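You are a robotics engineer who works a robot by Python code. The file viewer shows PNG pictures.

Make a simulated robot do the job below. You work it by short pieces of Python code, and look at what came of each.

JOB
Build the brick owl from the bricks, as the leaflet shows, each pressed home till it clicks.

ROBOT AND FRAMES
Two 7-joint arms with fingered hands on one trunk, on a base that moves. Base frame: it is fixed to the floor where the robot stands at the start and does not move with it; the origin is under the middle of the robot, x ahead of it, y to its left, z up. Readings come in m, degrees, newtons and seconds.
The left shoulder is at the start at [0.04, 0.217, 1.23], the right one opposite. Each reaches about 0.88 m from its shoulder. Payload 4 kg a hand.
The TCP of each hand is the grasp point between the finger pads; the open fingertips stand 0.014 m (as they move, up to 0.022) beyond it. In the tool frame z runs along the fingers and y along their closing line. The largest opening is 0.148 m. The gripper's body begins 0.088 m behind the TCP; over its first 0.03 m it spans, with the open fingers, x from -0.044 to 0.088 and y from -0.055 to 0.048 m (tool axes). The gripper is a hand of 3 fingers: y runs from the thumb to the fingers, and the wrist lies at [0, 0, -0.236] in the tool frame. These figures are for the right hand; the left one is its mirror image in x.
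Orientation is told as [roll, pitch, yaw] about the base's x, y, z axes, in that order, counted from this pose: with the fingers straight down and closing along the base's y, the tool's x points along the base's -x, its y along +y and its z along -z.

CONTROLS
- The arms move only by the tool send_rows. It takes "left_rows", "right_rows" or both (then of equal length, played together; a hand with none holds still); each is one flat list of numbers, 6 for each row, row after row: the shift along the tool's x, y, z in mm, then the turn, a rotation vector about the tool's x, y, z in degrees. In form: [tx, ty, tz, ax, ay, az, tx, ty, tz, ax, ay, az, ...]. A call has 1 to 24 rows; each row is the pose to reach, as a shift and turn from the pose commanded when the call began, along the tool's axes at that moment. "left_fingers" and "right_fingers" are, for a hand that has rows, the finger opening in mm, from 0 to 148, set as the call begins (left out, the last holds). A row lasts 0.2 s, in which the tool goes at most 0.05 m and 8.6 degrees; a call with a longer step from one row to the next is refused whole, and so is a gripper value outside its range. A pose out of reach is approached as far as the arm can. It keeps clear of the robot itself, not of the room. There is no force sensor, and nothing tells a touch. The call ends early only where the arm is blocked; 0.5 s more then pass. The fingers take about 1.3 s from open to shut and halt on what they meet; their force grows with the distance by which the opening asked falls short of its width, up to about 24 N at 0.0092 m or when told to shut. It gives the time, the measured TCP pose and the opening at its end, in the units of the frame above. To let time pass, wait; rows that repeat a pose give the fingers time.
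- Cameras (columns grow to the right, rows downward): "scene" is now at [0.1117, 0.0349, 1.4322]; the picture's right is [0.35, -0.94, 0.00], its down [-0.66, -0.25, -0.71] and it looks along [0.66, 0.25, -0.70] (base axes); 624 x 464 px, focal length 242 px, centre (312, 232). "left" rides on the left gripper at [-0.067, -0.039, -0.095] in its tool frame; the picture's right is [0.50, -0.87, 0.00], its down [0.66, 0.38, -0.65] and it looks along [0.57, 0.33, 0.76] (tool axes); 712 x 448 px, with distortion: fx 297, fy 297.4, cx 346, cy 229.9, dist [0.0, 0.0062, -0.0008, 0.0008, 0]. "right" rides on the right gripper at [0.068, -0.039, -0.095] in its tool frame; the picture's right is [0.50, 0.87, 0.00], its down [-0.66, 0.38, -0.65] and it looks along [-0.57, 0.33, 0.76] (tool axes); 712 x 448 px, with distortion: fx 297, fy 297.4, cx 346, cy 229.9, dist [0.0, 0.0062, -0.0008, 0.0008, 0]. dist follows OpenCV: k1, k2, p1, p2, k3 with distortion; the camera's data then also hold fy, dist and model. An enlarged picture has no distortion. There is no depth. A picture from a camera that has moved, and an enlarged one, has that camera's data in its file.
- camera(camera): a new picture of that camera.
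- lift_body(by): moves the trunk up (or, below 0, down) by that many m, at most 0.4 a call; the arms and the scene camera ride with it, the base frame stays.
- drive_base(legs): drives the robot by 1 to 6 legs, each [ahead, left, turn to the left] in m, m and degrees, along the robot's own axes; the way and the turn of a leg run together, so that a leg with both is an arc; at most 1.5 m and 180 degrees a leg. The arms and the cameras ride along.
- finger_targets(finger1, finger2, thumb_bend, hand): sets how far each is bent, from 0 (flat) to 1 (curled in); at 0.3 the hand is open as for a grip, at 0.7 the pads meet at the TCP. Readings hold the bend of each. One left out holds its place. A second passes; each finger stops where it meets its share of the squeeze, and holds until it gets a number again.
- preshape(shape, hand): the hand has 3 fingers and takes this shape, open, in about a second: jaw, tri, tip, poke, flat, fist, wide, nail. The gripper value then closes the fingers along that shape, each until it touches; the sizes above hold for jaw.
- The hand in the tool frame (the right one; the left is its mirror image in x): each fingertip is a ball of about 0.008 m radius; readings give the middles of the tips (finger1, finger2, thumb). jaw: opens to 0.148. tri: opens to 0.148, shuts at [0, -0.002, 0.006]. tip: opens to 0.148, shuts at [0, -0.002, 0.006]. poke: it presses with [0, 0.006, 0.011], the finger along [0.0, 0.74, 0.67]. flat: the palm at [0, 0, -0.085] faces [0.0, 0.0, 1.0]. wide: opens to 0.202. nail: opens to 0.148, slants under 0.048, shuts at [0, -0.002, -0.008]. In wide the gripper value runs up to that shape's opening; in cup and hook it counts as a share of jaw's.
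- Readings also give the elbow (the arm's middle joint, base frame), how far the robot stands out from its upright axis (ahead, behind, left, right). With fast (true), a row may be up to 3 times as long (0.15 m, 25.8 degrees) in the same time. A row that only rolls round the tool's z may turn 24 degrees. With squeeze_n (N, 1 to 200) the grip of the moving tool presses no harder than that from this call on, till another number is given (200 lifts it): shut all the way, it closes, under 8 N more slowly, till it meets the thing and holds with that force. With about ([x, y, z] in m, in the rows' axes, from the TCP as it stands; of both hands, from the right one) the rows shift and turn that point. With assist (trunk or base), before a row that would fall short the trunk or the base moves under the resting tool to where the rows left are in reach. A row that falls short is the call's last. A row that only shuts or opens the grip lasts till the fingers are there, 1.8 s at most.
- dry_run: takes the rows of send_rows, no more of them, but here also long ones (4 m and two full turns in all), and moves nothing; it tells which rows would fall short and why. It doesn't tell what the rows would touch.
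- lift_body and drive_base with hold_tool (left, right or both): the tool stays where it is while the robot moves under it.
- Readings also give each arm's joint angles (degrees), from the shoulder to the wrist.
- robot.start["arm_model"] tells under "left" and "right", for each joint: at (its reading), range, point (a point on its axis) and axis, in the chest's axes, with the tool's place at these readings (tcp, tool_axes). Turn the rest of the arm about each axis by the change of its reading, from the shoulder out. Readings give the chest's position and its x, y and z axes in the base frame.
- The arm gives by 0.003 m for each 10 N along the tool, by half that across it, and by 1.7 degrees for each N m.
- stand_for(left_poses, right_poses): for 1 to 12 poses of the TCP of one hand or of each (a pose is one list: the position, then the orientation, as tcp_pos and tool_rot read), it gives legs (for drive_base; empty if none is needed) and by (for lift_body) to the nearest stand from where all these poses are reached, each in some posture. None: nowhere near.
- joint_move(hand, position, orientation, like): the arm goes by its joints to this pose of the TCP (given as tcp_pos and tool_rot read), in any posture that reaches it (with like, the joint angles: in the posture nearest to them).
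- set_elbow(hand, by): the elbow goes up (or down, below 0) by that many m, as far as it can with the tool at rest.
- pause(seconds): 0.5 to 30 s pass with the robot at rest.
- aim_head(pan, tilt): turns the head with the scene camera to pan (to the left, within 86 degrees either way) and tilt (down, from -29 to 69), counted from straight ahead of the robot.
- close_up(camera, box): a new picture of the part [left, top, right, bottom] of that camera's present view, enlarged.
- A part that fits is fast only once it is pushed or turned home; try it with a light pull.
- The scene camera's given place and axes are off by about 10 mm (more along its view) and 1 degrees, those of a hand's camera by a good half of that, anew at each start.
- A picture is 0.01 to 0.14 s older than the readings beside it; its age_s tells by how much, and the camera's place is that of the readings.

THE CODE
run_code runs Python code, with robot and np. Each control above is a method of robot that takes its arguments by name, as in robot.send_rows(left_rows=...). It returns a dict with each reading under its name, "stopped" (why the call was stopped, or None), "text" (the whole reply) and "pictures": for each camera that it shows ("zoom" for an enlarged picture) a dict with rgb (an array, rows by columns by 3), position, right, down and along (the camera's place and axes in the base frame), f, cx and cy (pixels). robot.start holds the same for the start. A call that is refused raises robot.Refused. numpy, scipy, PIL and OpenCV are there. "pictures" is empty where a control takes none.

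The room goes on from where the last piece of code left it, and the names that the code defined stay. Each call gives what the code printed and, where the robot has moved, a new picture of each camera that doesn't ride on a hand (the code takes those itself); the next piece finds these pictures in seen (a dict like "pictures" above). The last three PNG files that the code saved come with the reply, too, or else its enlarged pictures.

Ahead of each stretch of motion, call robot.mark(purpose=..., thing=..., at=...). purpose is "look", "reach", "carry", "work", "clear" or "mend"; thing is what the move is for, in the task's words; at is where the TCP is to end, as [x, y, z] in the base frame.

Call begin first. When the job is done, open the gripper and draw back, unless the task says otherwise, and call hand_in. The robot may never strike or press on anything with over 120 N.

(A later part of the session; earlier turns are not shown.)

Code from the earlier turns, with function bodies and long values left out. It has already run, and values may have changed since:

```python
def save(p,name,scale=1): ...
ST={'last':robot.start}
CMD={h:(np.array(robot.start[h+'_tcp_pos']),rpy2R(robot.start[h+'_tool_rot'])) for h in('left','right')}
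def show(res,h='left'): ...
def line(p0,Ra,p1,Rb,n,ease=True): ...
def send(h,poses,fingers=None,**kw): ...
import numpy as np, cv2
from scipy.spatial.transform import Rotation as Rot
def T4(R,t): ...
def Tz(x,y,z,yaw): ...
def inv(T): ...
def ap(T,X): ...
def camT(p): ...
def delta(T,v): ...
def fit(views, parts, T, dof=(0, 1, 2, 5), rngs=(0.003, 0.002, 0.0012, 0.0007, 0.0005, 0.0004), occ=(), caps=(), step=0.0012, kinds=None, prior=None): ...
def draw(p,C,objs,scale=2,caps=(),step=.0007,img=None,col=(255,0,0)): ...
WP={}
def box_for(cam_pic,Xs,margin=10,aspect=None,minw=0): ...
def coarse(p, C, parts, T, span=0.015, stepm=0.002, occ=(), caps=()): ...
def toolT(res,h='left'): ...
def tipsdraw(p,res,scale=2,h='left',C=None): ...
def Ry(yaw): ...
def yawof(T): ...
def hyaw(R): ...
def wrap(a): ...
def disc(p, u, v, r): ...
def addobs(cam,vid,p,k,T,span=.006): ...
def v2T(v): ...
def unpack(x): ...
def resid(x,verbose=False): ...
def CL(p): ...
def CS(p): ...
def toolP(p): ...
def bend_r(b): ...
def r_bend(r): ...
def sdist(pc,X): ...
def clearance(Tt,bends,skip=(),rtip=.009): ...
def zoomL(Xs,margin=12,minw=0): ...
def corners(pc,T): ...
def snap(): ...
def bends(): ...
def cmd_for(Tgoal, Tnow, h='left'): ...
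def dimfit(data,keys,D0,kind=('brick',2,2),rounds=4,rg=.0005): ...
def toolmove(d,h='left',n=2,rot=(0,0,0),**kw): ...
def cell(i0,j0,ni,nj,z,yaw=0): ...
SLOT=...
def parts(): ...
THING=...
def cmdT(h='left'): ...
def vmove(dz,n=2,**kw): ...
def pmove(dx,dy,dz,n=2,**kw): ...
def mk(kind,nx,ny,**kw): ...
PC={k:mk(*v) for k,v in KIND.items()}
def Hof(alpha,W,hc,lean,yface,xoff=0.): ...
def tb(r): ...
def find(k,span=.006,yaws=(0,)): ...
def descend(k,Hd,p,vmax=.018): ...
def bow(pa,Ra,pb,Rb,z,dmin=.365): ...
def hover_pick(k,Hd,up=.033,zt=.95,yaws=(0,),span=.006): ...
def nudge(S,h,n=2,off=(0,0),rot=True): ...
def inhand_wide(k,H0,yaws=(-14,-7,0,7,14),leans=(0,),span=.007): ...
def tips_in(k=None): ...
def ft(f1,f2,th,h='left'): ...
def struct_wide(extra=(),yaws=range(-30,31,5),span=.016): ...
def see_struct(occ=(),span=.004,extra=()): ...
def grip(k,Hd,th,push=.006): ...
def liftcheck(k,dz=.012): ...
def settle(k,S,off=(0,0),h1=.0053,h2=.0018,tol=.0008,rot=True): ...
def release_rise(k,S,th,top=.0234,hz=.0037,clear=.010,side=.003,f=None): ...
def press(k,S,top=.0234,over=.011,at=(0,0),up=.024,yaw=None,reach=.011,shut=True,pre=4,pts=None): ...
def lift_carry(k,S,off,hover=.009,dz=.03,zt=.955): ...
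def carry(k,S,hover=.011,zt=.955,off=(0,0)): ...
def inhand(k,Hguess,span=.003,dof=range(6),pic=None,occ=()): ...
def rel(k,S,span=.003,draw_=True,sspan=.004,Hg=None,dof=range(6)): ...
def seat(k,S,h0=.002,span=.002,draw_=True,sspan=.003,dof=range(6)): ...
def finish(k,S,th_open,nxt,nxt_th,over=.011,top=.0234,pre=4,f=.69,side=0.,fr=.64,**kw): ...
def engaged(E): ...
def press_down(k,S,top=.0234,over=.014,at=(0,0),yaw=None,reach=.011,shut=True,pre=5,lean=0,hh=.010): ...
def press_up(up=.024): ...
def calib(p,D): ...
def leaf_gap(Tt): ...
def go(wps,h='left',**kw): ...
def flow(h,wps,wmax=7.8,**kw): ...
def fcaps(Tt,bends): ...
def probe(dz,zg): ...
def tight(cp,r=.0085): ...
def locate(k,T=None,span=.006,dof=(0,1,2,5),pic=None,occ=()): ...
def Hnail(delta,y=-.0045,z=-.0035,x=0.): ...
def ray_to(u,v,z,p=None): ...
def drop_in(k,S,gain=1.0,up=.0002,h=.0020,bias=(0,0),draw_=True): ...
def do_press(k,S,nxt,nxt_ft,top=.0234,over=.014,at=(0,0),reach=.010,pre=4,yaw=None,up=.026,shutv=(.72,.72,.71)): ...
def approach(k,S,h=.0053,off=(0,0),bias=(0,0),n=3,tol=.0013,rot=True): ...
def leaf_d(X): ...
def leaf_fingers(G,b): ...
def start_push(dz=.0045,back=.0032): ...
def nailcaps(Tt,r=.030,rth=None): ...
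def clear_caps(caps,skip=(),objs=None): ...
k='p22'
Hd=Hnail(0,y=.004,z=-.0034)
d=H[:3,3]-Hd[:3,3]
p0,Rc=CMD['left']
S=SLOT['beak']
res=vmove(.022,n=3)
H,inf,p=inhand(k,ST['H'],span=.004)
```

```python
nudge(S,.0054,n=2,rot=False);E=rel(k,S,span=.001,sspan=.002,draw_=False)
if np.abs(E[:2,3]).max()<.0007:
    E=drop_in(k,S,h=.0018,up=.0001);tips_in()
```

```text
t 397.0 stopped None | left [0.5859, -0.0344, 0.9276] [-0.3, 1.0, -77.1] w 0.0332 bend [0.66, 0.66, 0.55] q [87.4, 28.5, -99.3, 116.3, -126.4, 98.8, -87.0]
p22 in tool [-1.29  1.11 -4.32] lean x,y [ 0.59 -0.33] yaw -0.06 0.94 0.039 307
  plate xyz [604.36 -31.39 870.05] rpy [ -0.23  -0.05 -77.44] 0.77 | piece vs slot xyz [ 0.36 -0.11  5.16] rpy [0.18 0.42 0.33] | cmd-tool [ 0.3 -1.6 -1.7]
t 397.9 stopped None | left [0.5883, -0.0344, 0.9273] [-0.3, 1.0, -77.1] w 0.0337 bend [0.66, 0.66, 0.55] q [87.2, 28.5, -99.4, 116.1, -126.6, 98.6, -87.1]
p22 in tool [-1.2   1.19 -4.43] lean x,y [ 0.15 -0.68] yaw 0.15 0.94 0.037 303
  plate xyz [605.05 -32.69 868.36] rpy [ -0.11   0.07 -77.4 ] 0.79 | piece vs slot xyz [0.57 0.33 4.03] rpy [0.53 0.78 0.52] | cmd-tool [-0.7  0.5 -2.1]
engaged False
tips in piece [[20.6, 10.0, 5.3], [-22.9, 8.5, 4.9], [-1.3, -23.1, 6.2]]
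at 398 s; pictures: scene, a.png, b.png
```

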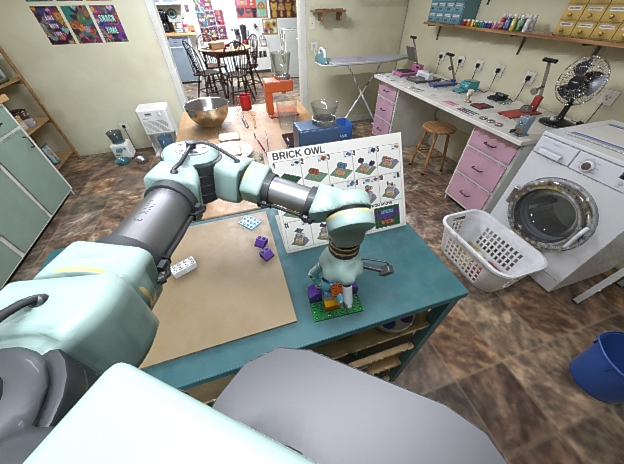

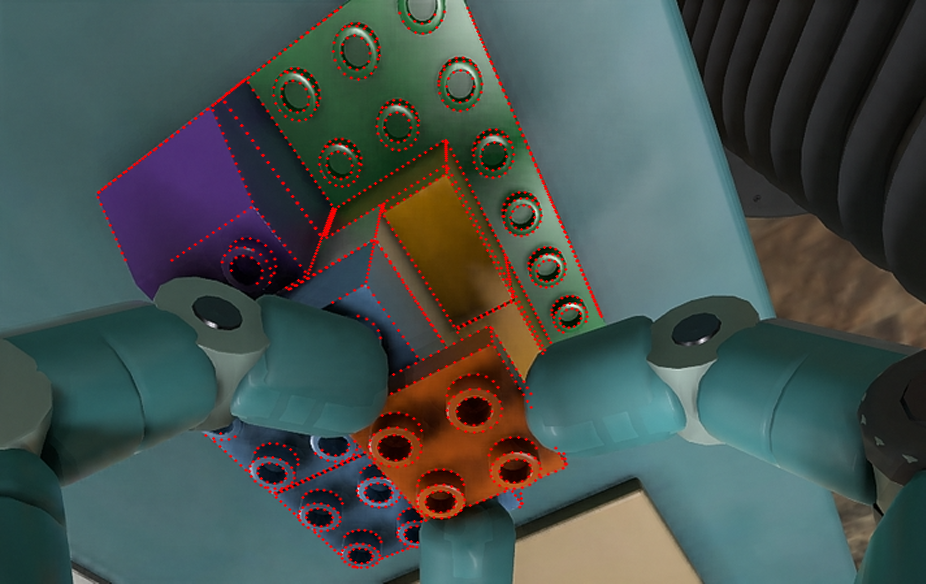

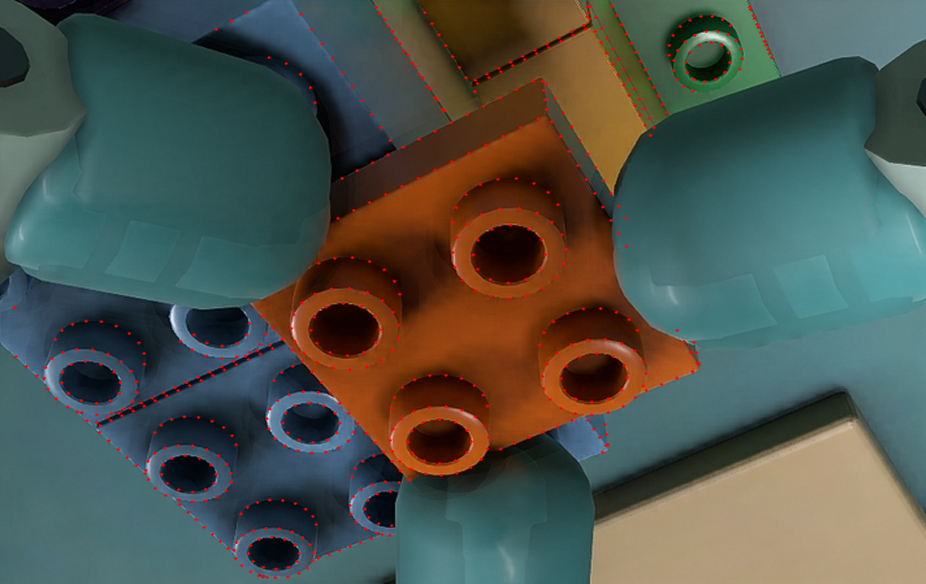

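```python
def hop(k,S,dx,dy,up=.0038,end=0.):
    p0,Rc=CMD['left'];d=ST['TP'][:3,:3]@np.array([dx,dy,0])
    res=send('left',[(p0+[0,0,up*.8],Rc),(p0+d+[0,0,up],Rc),(p0+d+[0,0,up*.5],Rc),(p0+d+[0,0,end],Rc)]);show(res)
    E=rel(k,S,span=.001,sspan=.002);tips_in();return E
E=hop(k,S,-.0006,-.0003,up=.004,end=-.0003)
```

```text
t 398.9 stopped None | left [0.5883, -0.0349, 0.9275] [-0.2, 0.8, -77.1] w 0.0337 bend [0.66, 0.66, 0.55] q [87.2, 28.4, -99.4, 116.2, -126.7, 98.5, -86.9]
p22 in tool [-1.39  1.33 -4.49] lean x,y [ 0.2  -0.66] yaw 1.5 0.95 0.036 301
  plate xyz [605.16 -32.66 868.61] rpy [ -0.11   0.04 -77.34] 0.81 | piece vs slot xyz [1.2  0.14 4.06] rpy [0.6  0.64 1.8 ] | cmd-tool [-1.   1.4 -2.6]
tips in piece [[21.3, 9.2, 4.1], [-22.9, 8.9, 4.9], [-1.7, -22.8, 6.2]]
at 399 s; pictures: scene, a.png, b.png
```

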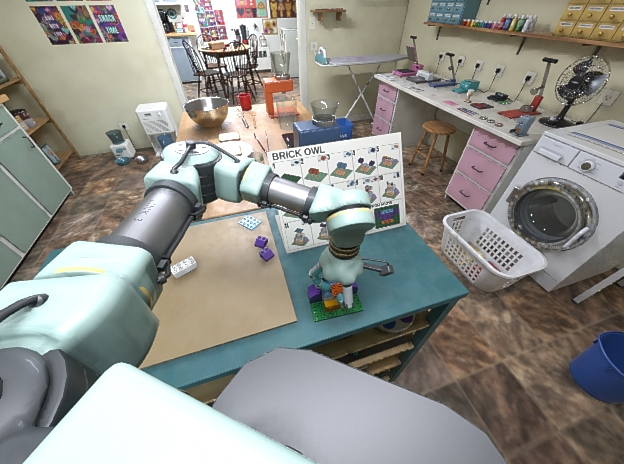

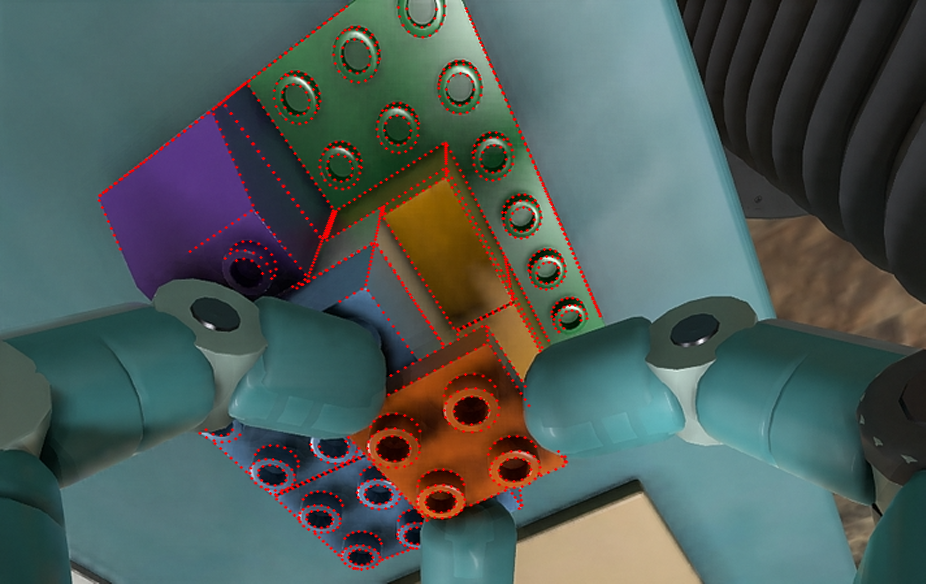

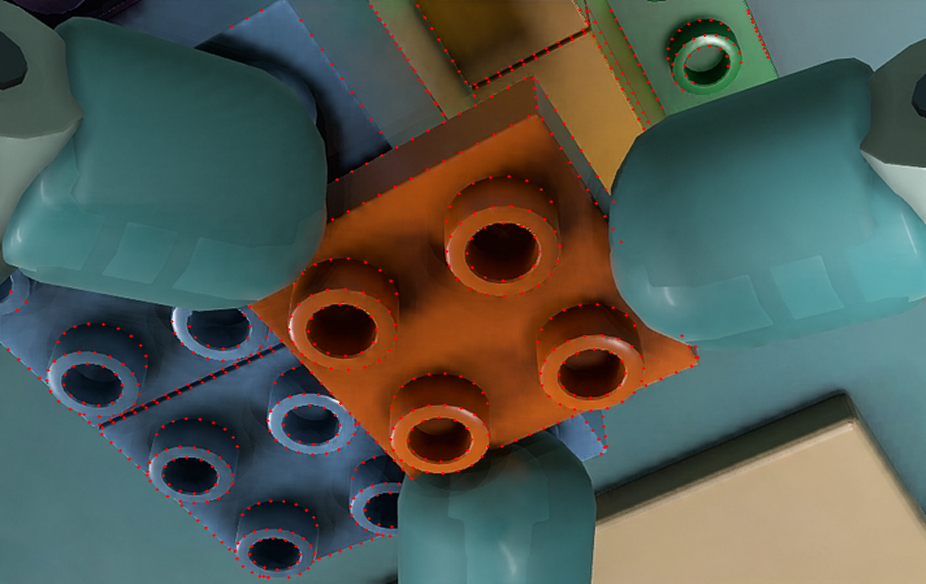

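```python
p0,Rc=CMD['left']
Gp=Tz(-.0003,0,.0082,0)@S@inv(ST['H']);G=cmdT()@inv(ST['Tt_in_P'])@Gp
pa=G[:3,3]+[0,0,.0016]
res=send('left',[(p0+[0,0,.004],Rc),(pa,G[:3,:3]),(pa-[0,0,.0012],G[:3,:3]),(pa-[0,0,.0022],G[:3,:3])]);show(res)
E=rel(k,S,span=.001,sspan=.002,draw_=False);tips_in()
```

```text
t 400.1 stopped None | left [0.5876, -0.0324, 0.9281] [-1.1, 0.2, -78.8] w 0.0337 bend [0.66, 0.66, 0.55] q [87.1, 29.4, -99.1, 116.6, -125.9, 97.4, -88.8]
p22 in tool [-1.33  1.2  -4.26] lean x,y [-0.14 -1.37] yaw 1.11 0.95 0.034 300
  plate xyz [605.39 -32.19 868.8 ] rpy [ -0.13   0.09 -77.35] 0.8 | piece vs slot xyz [-0.92  0.1   4.39] rpy [ 0.46  0.2  -0.3 ] | cmd-tool [-1.3  0.4  0.2]
tips in piece [[21.2, 9.5, 4.4], [-22.9, 9.0, 4.9], [-1.5, -22.6, 6.7]]
at 400 s; pictures: scene, 1049_zoom.png, 1050_zoom.png
```

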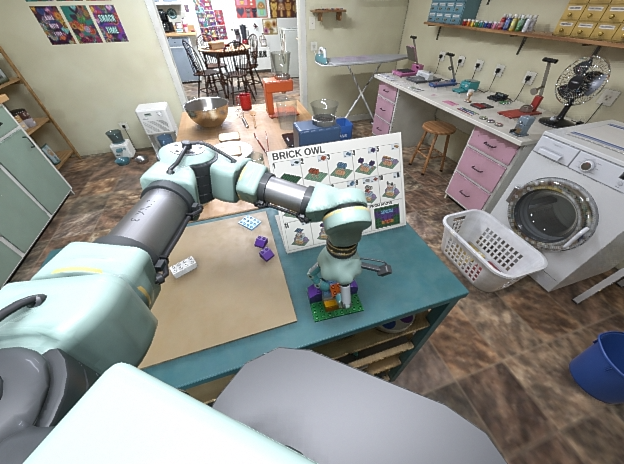

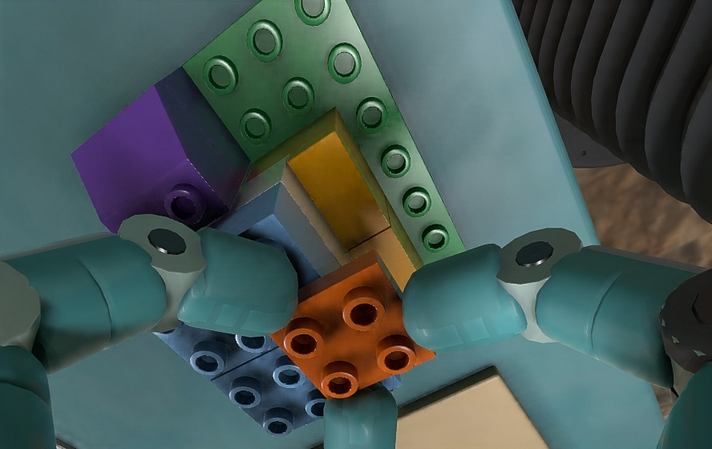

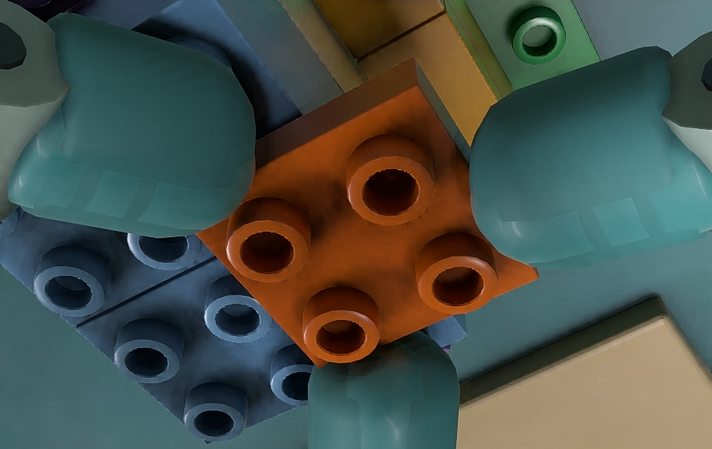

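```python
E=drop_in(k,S,gain=.65,up=.0006,h=.0022);tips_in()
```

```text
t 400.8 stopped None | left [0.5877, -0.0341, 0.9273] [-1.1, 0.2, -78.7] w 0.0337 bend [0.66, 0.66, 0.55] q [87.1, 29.4, -99.2, 116.4, -125.9, 97.4, -88.8]
p22 in tool [-1.3   1.22 -4.21] lean x,y [-0.18 -1.58] yaw 1.2 0.95 0.038 299
  plate xyz [602.83 -31.96 869.54] rpy [ -0.21  -0.   -77.34] 0.8 | piece vs slot xyz [-0.42  0.74  4.03] rpy [ 0.65  0.25 -0.17] | cmd-tool [ 0.5 -0.1 -2.5]
engaged False
tips in piece [[21.3, 9.5, 4.4], [-22.8, 9.0, 4.9], [-1.5, -22.6, 6.8]]
at 401 s; pictures: scene, a.png, b.png
```

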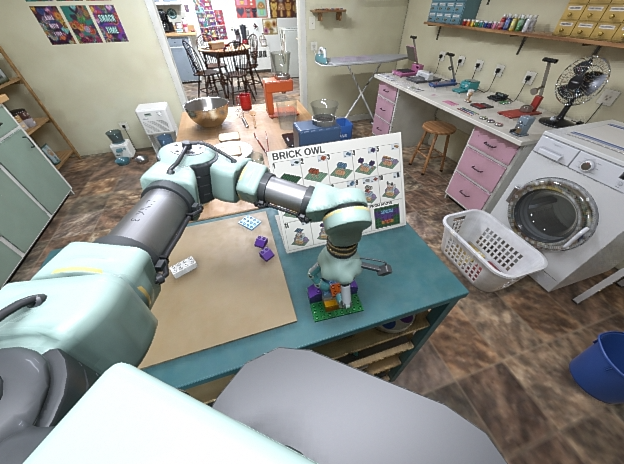

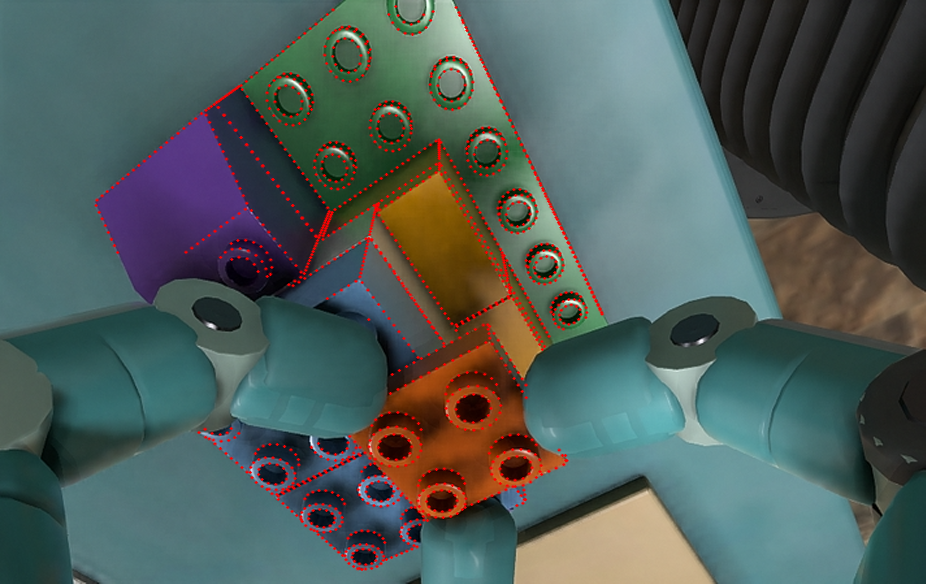

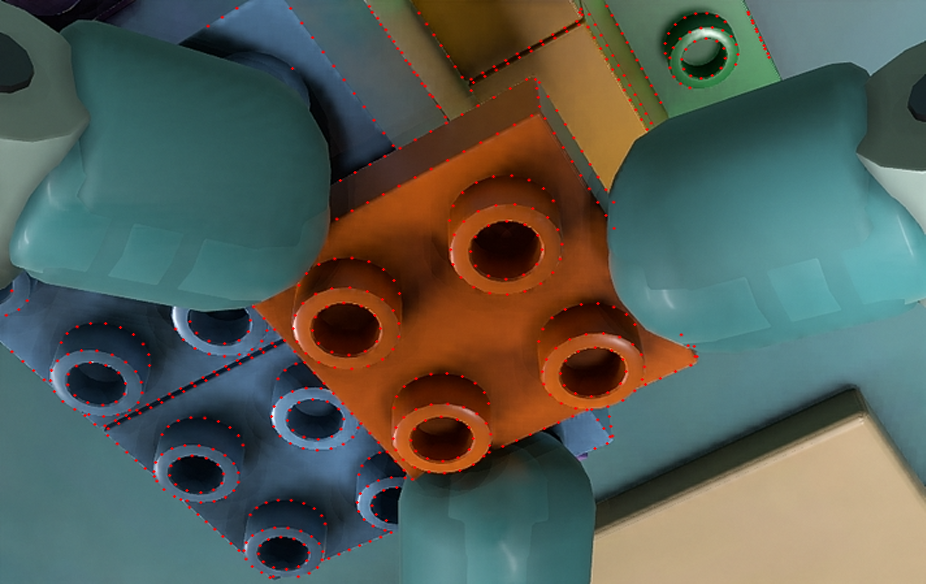

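```python
S=SLOT['beak']@Tz(0,0,0,180)
robot.mark(purpose='mend',thing=THING[k],at=[float(x) for x in (ST['TP']@S@inv(ST['H']))[:3,3]])
p0,Rc=CMD['left'];pu=p0+[0,0,.017]
ps=[(p0+[0,0,.006],Rc),(p0+[0,0,.013],Rc),(pu,Rc)]+[(pu,Rc@Rot.from_euler('z',-a,degrees=True).as_matrix()) for a in (10,28,50,73,96,119,141,160,172)]
res=send('left',ps);show(res)
G=ST['TP']@S@Tz(0,0,.009,0)@inv(ST['H']);p0,Rc=CMD['left']
res=send('left',line(p0,Rc,G[:3,3]+[-.0005,0,0],G[:3,:3],3));show(res)
E=rel(k,S,span=.002,sspan=.004);tips_in()
```

```text
t 403.7 stopped None | left [0.5873, -0.035, 0.942] [1.0, -0.3, 93.0] w 0.0332 bend [0.66, 0.66, 0.55] q [72.2, 28.6, -76.9, 116.9, -145.5, 125.4, 66.3]
t 404.8 stopped None | left [0.5889, -0.0365, 0.933] [-1.5, -0.1, 101.5] w 0.0332 bend [0.66, 0.66, 0.55] q [72.5, 28.2, -79.6, 117.7, -147.3, 123.7, 77.2]
p22 in tool [-1.11  0.9  -3.62] lean x,y [ 0.01 -4.12] yaw -0.09 0.94 0.027 289
  plate xyz [604.15 -31.04 870.  ] rpy [  0.31  -0.04 -77.18] 0.89 | piece vs slot xyz [-1.61  0.93  9.  ] rpy [ 2.87 -0.17 -1.43] | cmd-tool [-0.6  0.8 -1.2]
tips in piece [[20.7, 9.0, 5.2], [-22.8, 9.1, 5.1], [-0.8, -22.0, 8.4]]
at 405 s; pictures: scene, a.png, b.png
```

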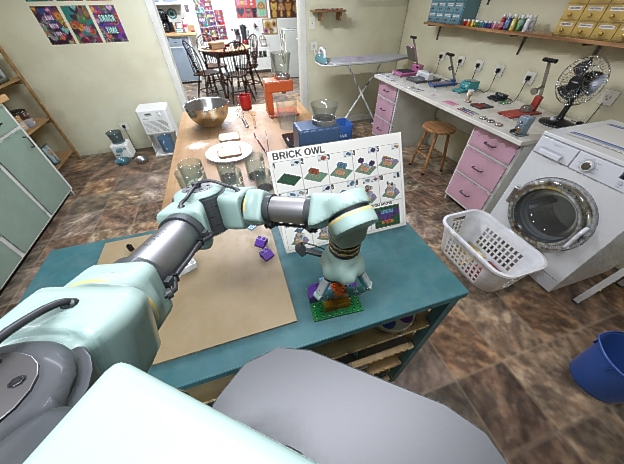

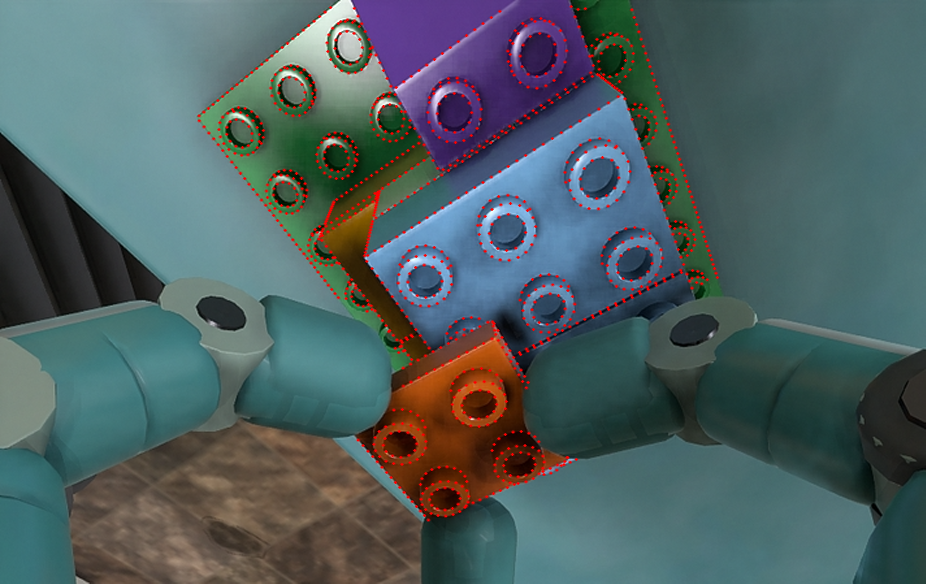

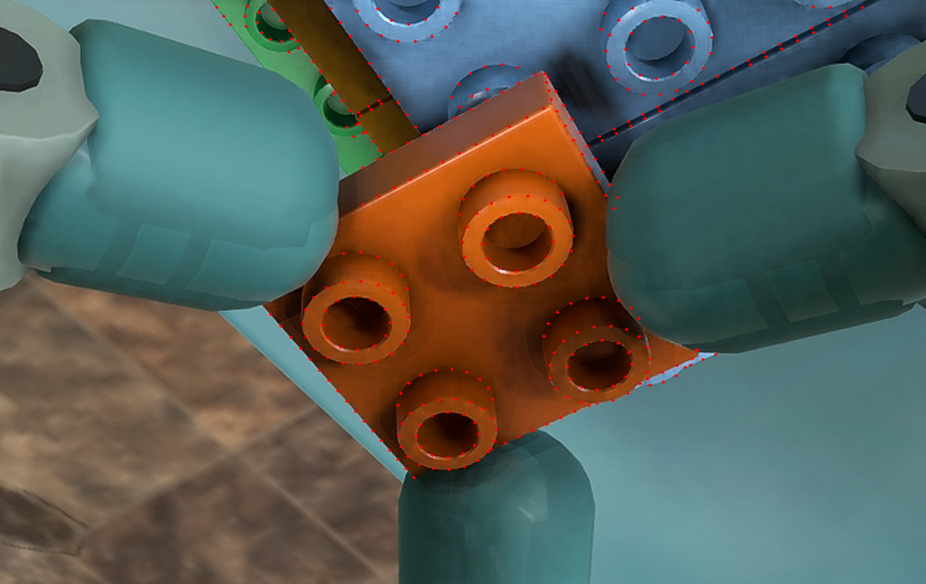

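```python
nudge(S,.0058,n=2);E=rel(k,S,span=.001,sspan=.002,draw_=False);tips_in()
if np.abs(E[:2,3]).max()<.0013 and abs(yawof(E))<1.2:
    E=drop_in(k,S,h=.0022,up=.0002);tips_in()
```

```text
t 405.7 stopped None | left [0.5892, -0.0343, 0.9289] [-4.5, 0.0, 103.0] w 0.0332 bend [0.66, 0.66, 0.55] q [73.4, 27.9, -82.4, 119.2, -149.7, 123.3, 81.1]
p22 in tool [-1.13  0.88 -3.63] lean x,y [ 0.04 -4.06] yaw -0.06 0.98 0.027 289
  plate xyz [604.31 -29.56 869.75] rpy [  0.27  -0.02 -77.33] 0.85 | piece vs slot xyz [ 0.09 -0.13  5.12] rpy [-0.12 -0.25  0.24] | cmd-tool [-0.8 -0.8 -0.3]
tips in piece [[20.7, 9.0, 5.2], [-22.8, 9.1, 5.1], [-0.8, -21.9, 8.3]]
t 406.6 stopped None | left [0.5888, -0.0346, 0.9276] [-4.5, 0.0, 103.1] w 0.0332 bend [0.66, 0.66, 0.55] q [73.3, 27.7, -82.5, 119.0, -149.9, 123.2, 81.2]
p22 in tool [-1.13  0.88 -3.63] lean x,y [ 0.04 -4.04] yaw -0.05 0.98 0.027 289
  plate xyz [602.59 -30.59 868.24] rpy [  0.23  -0.01 -77.31] 0.86 | piece vs slot xyz [-0.41  0.01  3.78] rpy [-0.27 -0.14  0.34] | cmd-tool [ 0.7  0.6 -0.3]
engaged True
tips in piece [[20.7, 9.0, 5.2], [-22.8, 9.1, 5.2], [-0.8, -22.0, 8.3]]
at 407 s; pictures: scene, a.png, b.png
```

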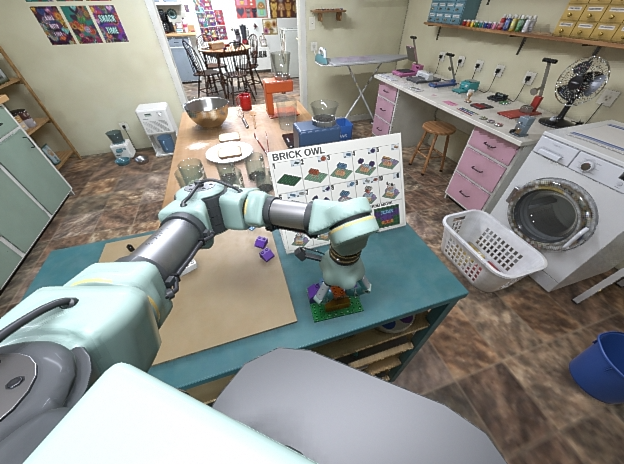

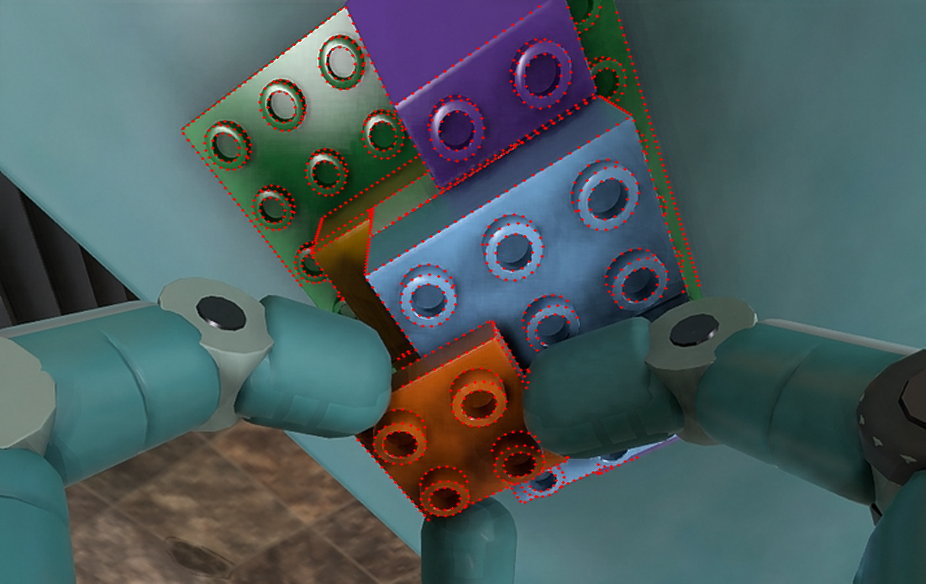

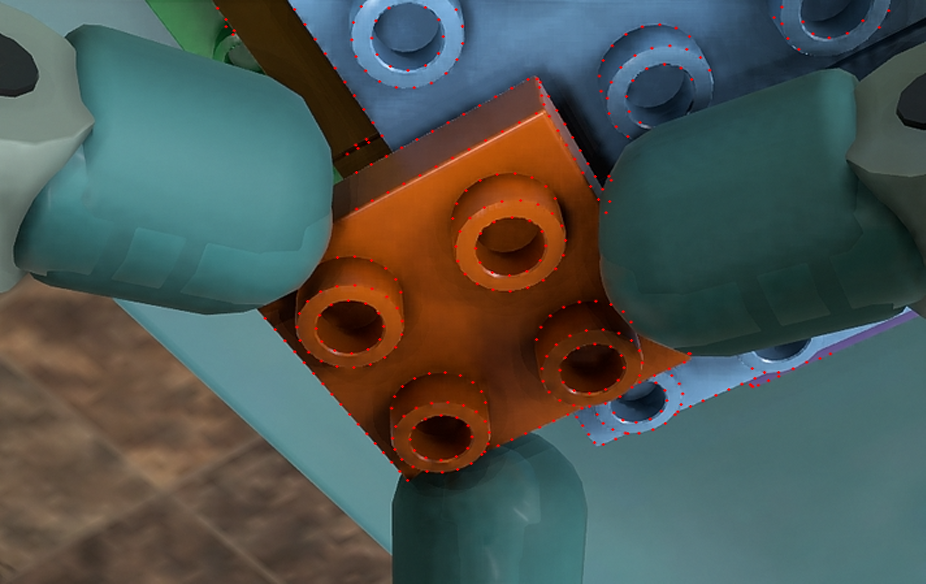

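```python
pmove(-.0003,0,-.0032,n=2);E=rel(k,S,span=.001,sspan=.002,draw_=False);tips_in()
```

```text
cmd z 922.5 t 407.4 stopped None | left [0.5898, -0.0353, 0.9247] [-4.6, 0.1, 103.0] w 0.0333 bend [0.66, 0.66, 0.55] q [74.1, 27.9, -83.9, 119.1, -148.7, 121.4, 82.5]
p22 in tool [-1.11  0.92 -4.62] lean x,y [0.12 0.91] yaw -0.41 0.95 0.026 286
  plate xyz [603.55 -31.18 868.97] rpy [  0.12   0.02 -77.24] 0.84 | piece vs slot xyz [ 0.04 -0.06  1.94] rpy [-5.35 -0.19 -0.24] | cmd-tool [-0.5  1.1 -1.5]
tips in piece [[20.6, 8.7, 5.0], [-22.9, 8.4, 5.0], [-1.5, -21.8, 5.9]]
at 407 s; pictures: scene, 1074_zoom.png, 1075_zoom.png
```

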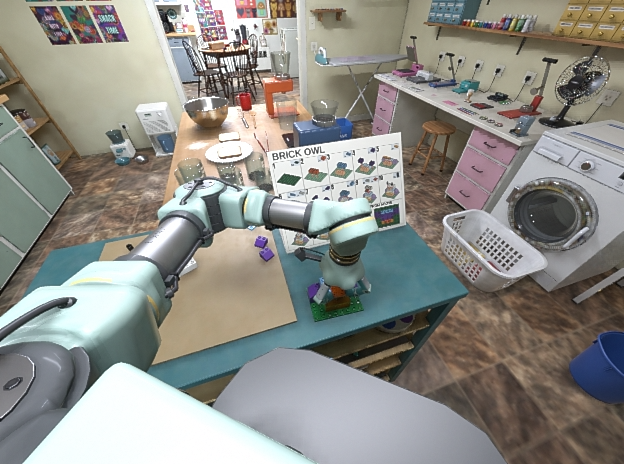

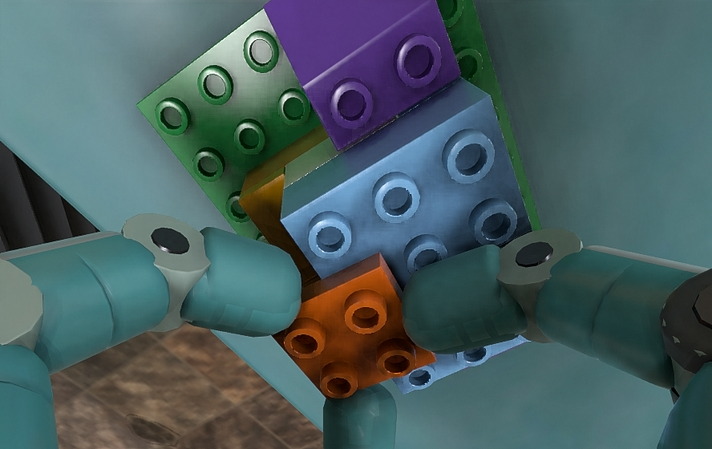

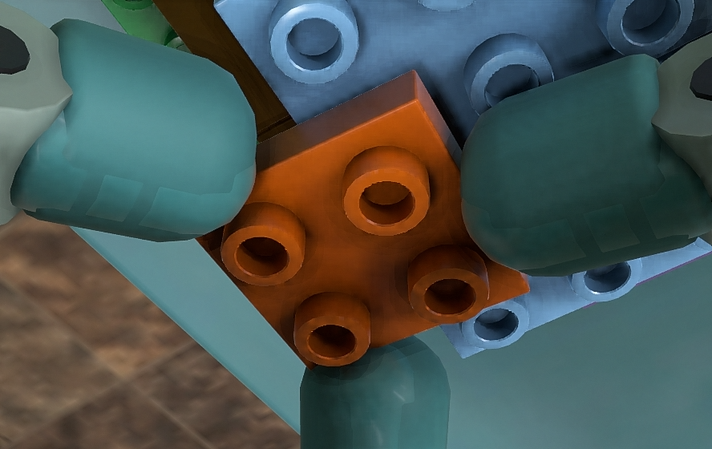

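```python
Pv=S@Tz(0,-.008,.0027,0)
Rx=T4(Rot.from_euler('x',7.0,degrees=True).as_matrix(),[0,0,0])
Gp=Tz(0,0,-.0006,0)@Pv@Rx@inv(Pv)@ST['Tt_in_P'];G=cmdT()@inv(ST['Tt_in_P'])@Gp;p0,Rc=CMD['left']
res=send('left',line(p0,Rc,G[:3,3],G[:3,:3],3));show(res)
E=rel(k,S,span=.001,sspan=.002);tips_in()
```

```text
t 408.3 stopped None | left [0.5892, -0.0345, 0.9243] [2.1, 0.1, 103.1] w 0.0336 bend [0.66, 0.66, 0.55] q [72.0, 29.5, -79.8, 115.6, -142.4, 119.1, 78.5]
p22 in tool [-1.03  1.02 -4.8 ] lean x,y [0.16 2.76] yaw -0.59 0.95 0.029 287
  plate xyz [602.77 -30.49 869.74] rpy [ -0.03  -0.08 -77.56] 0.87 | piece vs slot xyz [-0.02  0.07  2.51] rpy [-0.7  -0.22 -0.17] | cmd-tool [ 0.1  0.1 -2.3]
tips in piece [[20.7, 8.5, 5.0], [-22.8, 8.1, 5.1], [-1.4, -22.1, 5.0]]
at 408 s; pictures: scene, a.png, b.png
```

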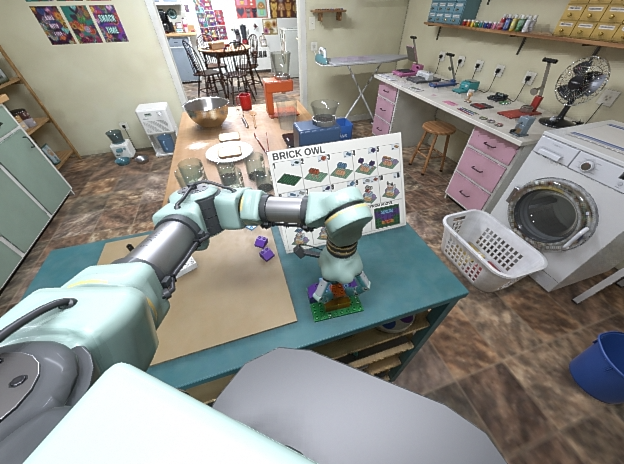

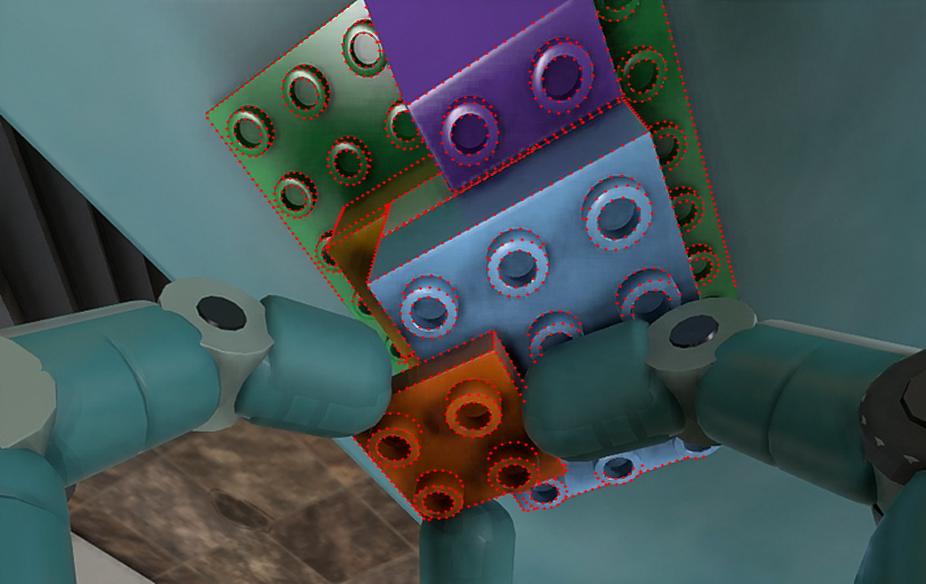

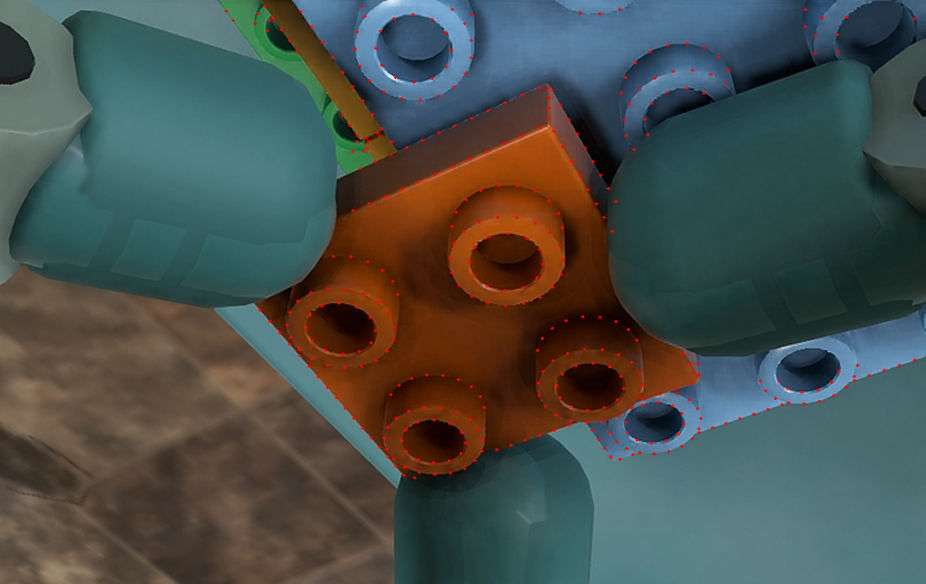

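```python
p0,Rc=CMD['left']
res=send('left',[(p0+[0,0,.0016],Rc)]);show(res);p0,Rc=CMD['left']
res=send('left',[(p0,Rc)],fingers=46);show(res);print(res['left_fingertips'])
E=seat(k,S,.0025,span=.002)
```

```text
t 408.7 stopped None | left [0.5891, -0.0345, 0.9244] [2.1, 0.1, 103.1] w 0.0336 bend [0.66, 0.66, 0.55] q [72.0, 29.6, -79.7, 115.5, -142.4, 119.0, 78.4]
t 410.2 stopped None | left [0.5881, -0.0344, 0.9271] [2.2, 0.0, 102.8] w 0.047 bend [0.62, 0.62, 0.49] q [72.2, 29.5, -79.6, 115.6, -142.1, 119.2, 78.4]
[[-0.0278, 0.0149, -0.0079], [0.0273, 0.0154, -0.0073], [0.0003, -0.0309, -0.0088]]
  plate xyz [603.13 -31.04 870.04] rpy [  0.04   0.09 -77.46] 0.86 | p22 vs slot xyz [-0.05  0.03  2.52] rpy [-0.78 -0.19 -0.  ] 0.96 346 | tcp vs slot [-1.4  0.5 -0. ] | cmd-tool [ 1.   1.5 -3.3]
at 410 s; pictures: scene, a.png, b.png
```

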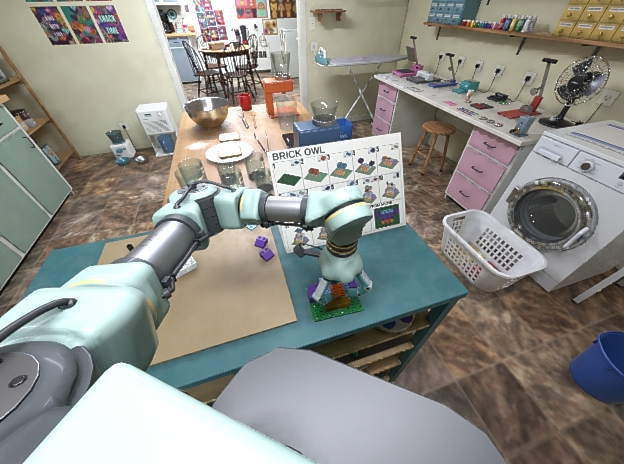

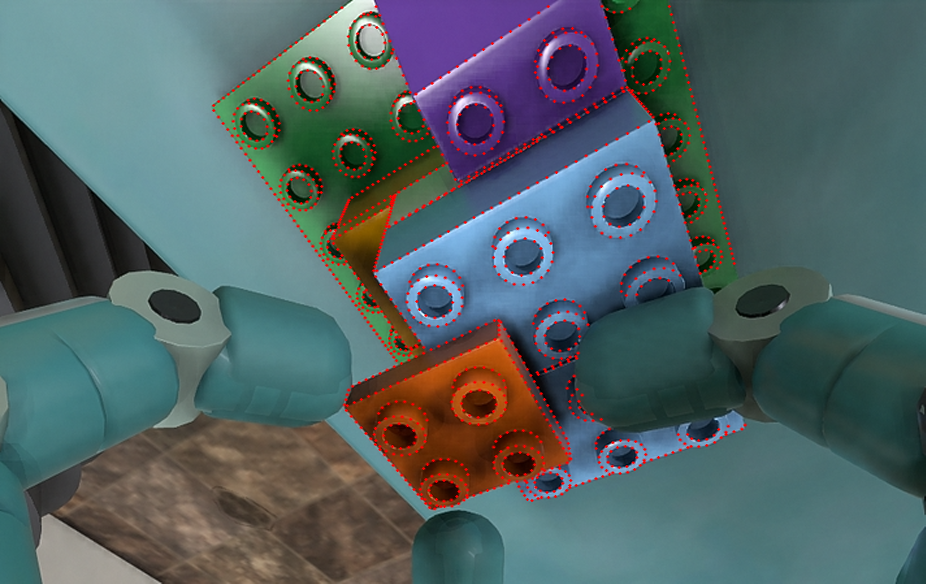

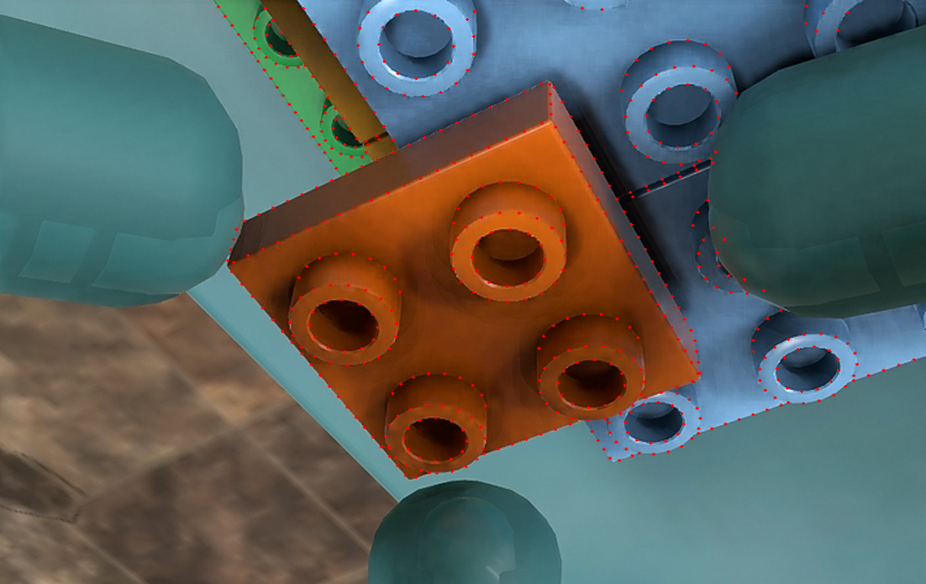

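```python
p0,Rc=CMD['left'];Rg=Ry(yawof(ST['TP'])+180)
c=ap(ST['TP'],S[:3,3]+[0,.0112,.0106+.011+.013])
robot.mark(purpose='work',thing=THING[k],at=[float(x) for x in c-[0,0,.013]])
ps=[(p0+[0,0,.008],Rc),(p0+[0,0,.018],Rc)]+line(p0+[0,0,.018],Rc,c+[-.0003,0,0],Rg,3)
res=send('left',ps,squeeze_n=200);show(res)
E=seat(k,S,.0025,span=.002,draw_=False)
assert abs(E[2,3]-.0025)<.0008
E=do_press(k,S,'whiteA',(.688,.688,.33),top=.0106,over=.011,at=(0,.0115),reach=.009,yaw=yawof(ST['TP'])+180,pre=2)
```

```text
t 411.8 stopped None | left [0.5995, -0.0317, 0.9621] [0.0, -0.1, 102.4] w 0.0472 bend [0.62, 0.62, 0.5] q [77.3, 29.7, -79.5, 116.4, -140.5, 122.3, 77.3]
  plate xyz [604.91 -30.98 869.71] rpy [  0.23  -0.03 -77.38] 0.89 | p22 vs slot xyz [-0.03  0.03  2.56] rpy [-0.79 -0.1  -0.  ] 0.97 341 | tcp vs slot [-1.  -9.6 34. ] | cmd-tool [-0.4  1.3  0.2]
t 413.1 bend [0.7, 0.7, 0.7] tips [[-10.4, 4.4, 2.3], [9.5, 4.8, 1.3], [-0.3, -2.4, -1.7]] w 0.0 
t 415.2 stopped None | left [0.6004, -0.0307, 0.9473] [-0.3, 0.2, 102.6] w 0.0 bend [0.71, 0.71, 0.71] q [75.5, 30.1, -80.2, 115.7, -141.8, 120.3, 77.2]
[[-0.0067, 0.0032, 0.0035], [0.0059, 0.0043, 0.0045], [0.0002, -0.0058, 0.0051]]
t 416.7 stopped None | left [0.598, -0.0291, 0.9738] [-0.1, -0.3, 102.5] w 0.0 bend [0.7, 0.7, 0.7] q [78.7, 29.9, -79.2, 116.7, -139.3, 122.9, 77.1]
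t 418.0 bend [0.68, 0.68, 0.35] tips [[-9.9, 6.3, 6.2], [10.3, 5.8, 6.0], [0.4, -78.2, 6.4]] w 0.0693 
  plate xyz [604.29 -29.69 870.2 ] rpy [  0.15   0.03 -77.45] 0.88 | p22 vs slot xyz [-0.02  0.05 -0.11] rpy [ 0.06 -0.29 -0.08] 0.96 195 | tcp vs slot [  0.4 -10.7  45.8] | cmd-tool [ 1.  -0.2 -1. ]
SEATED p22
at 418 s; pictures: scene, a.png, b.png
```

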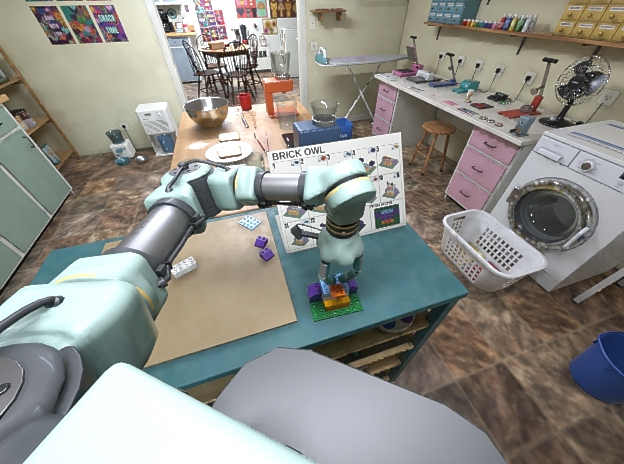

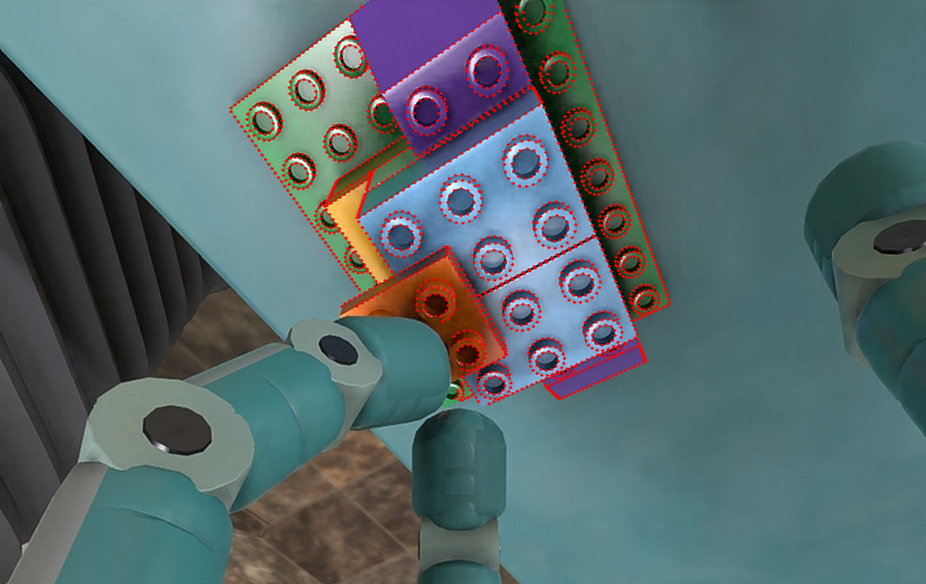

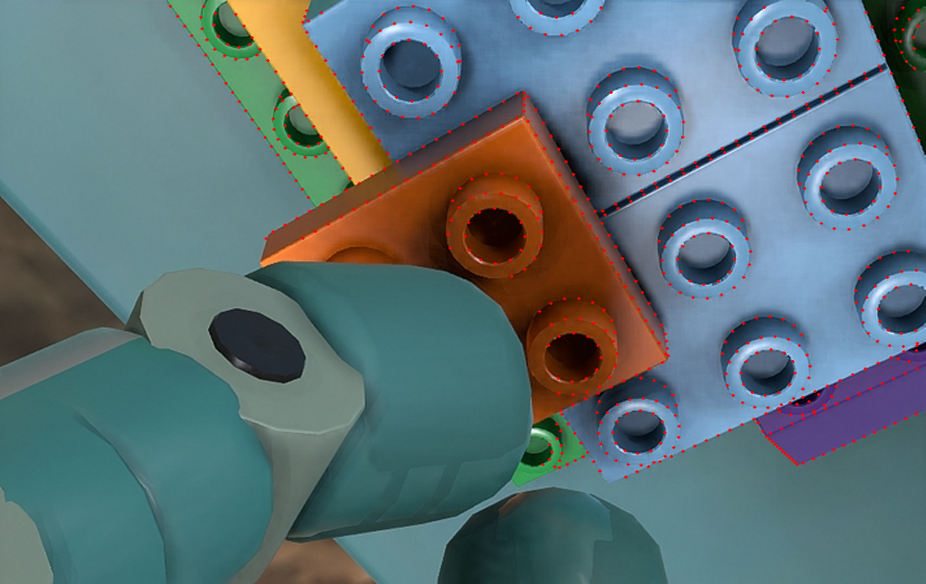

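```python
k='whiteA'
if yawof(WP[k])<0: WP[k]=WP[k]@Tz(0,0,0,180)
Hd=Hof(0,.0635,.0122,3.,-.003,xoff=0.)
p=hover_pick(k,Hd,up=.033,zt=.975)
descend(k,Hd,p);H=grip(k,Hd,.435)
```

```text
hand yaw 40.2 {'whiteA': np.float64(-1.6)}
t 422.2 stopped None | left [0.6834, 0.4174, 0.9233] [3.1, -0.2, 40.1] w 0.0714 bend [0.68, 0.68, 0.34] q [77.4, 89.7, -90.4, 104.3, -123.4, 96.0, -41.8]
elbow [0.4513, 0.5478, 1.2245]
whiteA xyz [706.21 389.97 872.2 ] rpy [  0.     0.   130.46] 0.9 0.047 630 moved [-0.7  0.2  0.8] cmd-tool [ 0.3 -0.5 -0.7]
clear {'whiteA': np.float64(0.1)}
t 423.4 stopped None | left [0.6829, 0.4159, 0.8912] [2.9, -0.1, 40.6] w 0.0714 bend [0.68, 0.68, 0.34] q [73.7, 88.2, -92.5, 103.0, -121.9, 88.9, -37.7]
t 424.5 bend [0.66, 0.66, 0.45] tips [[-9.7, 10.4, 7.8], [10.0, 10.8, 5.9], [-0.4, -62.4, 3.9]] w 0.0593 
whiteA in tool [ -1.71 -27.27  15.59] lean x,y [-0.94  6.46] yaw 90.05 0.95 0.037 489
tips in piece [[36.5, -7.8, 12.1], [36.7, 11.9, 13.7], [-36.2, 1.5, 7.6]]
at 425 s; pictures: scene, a.png, b.png
```

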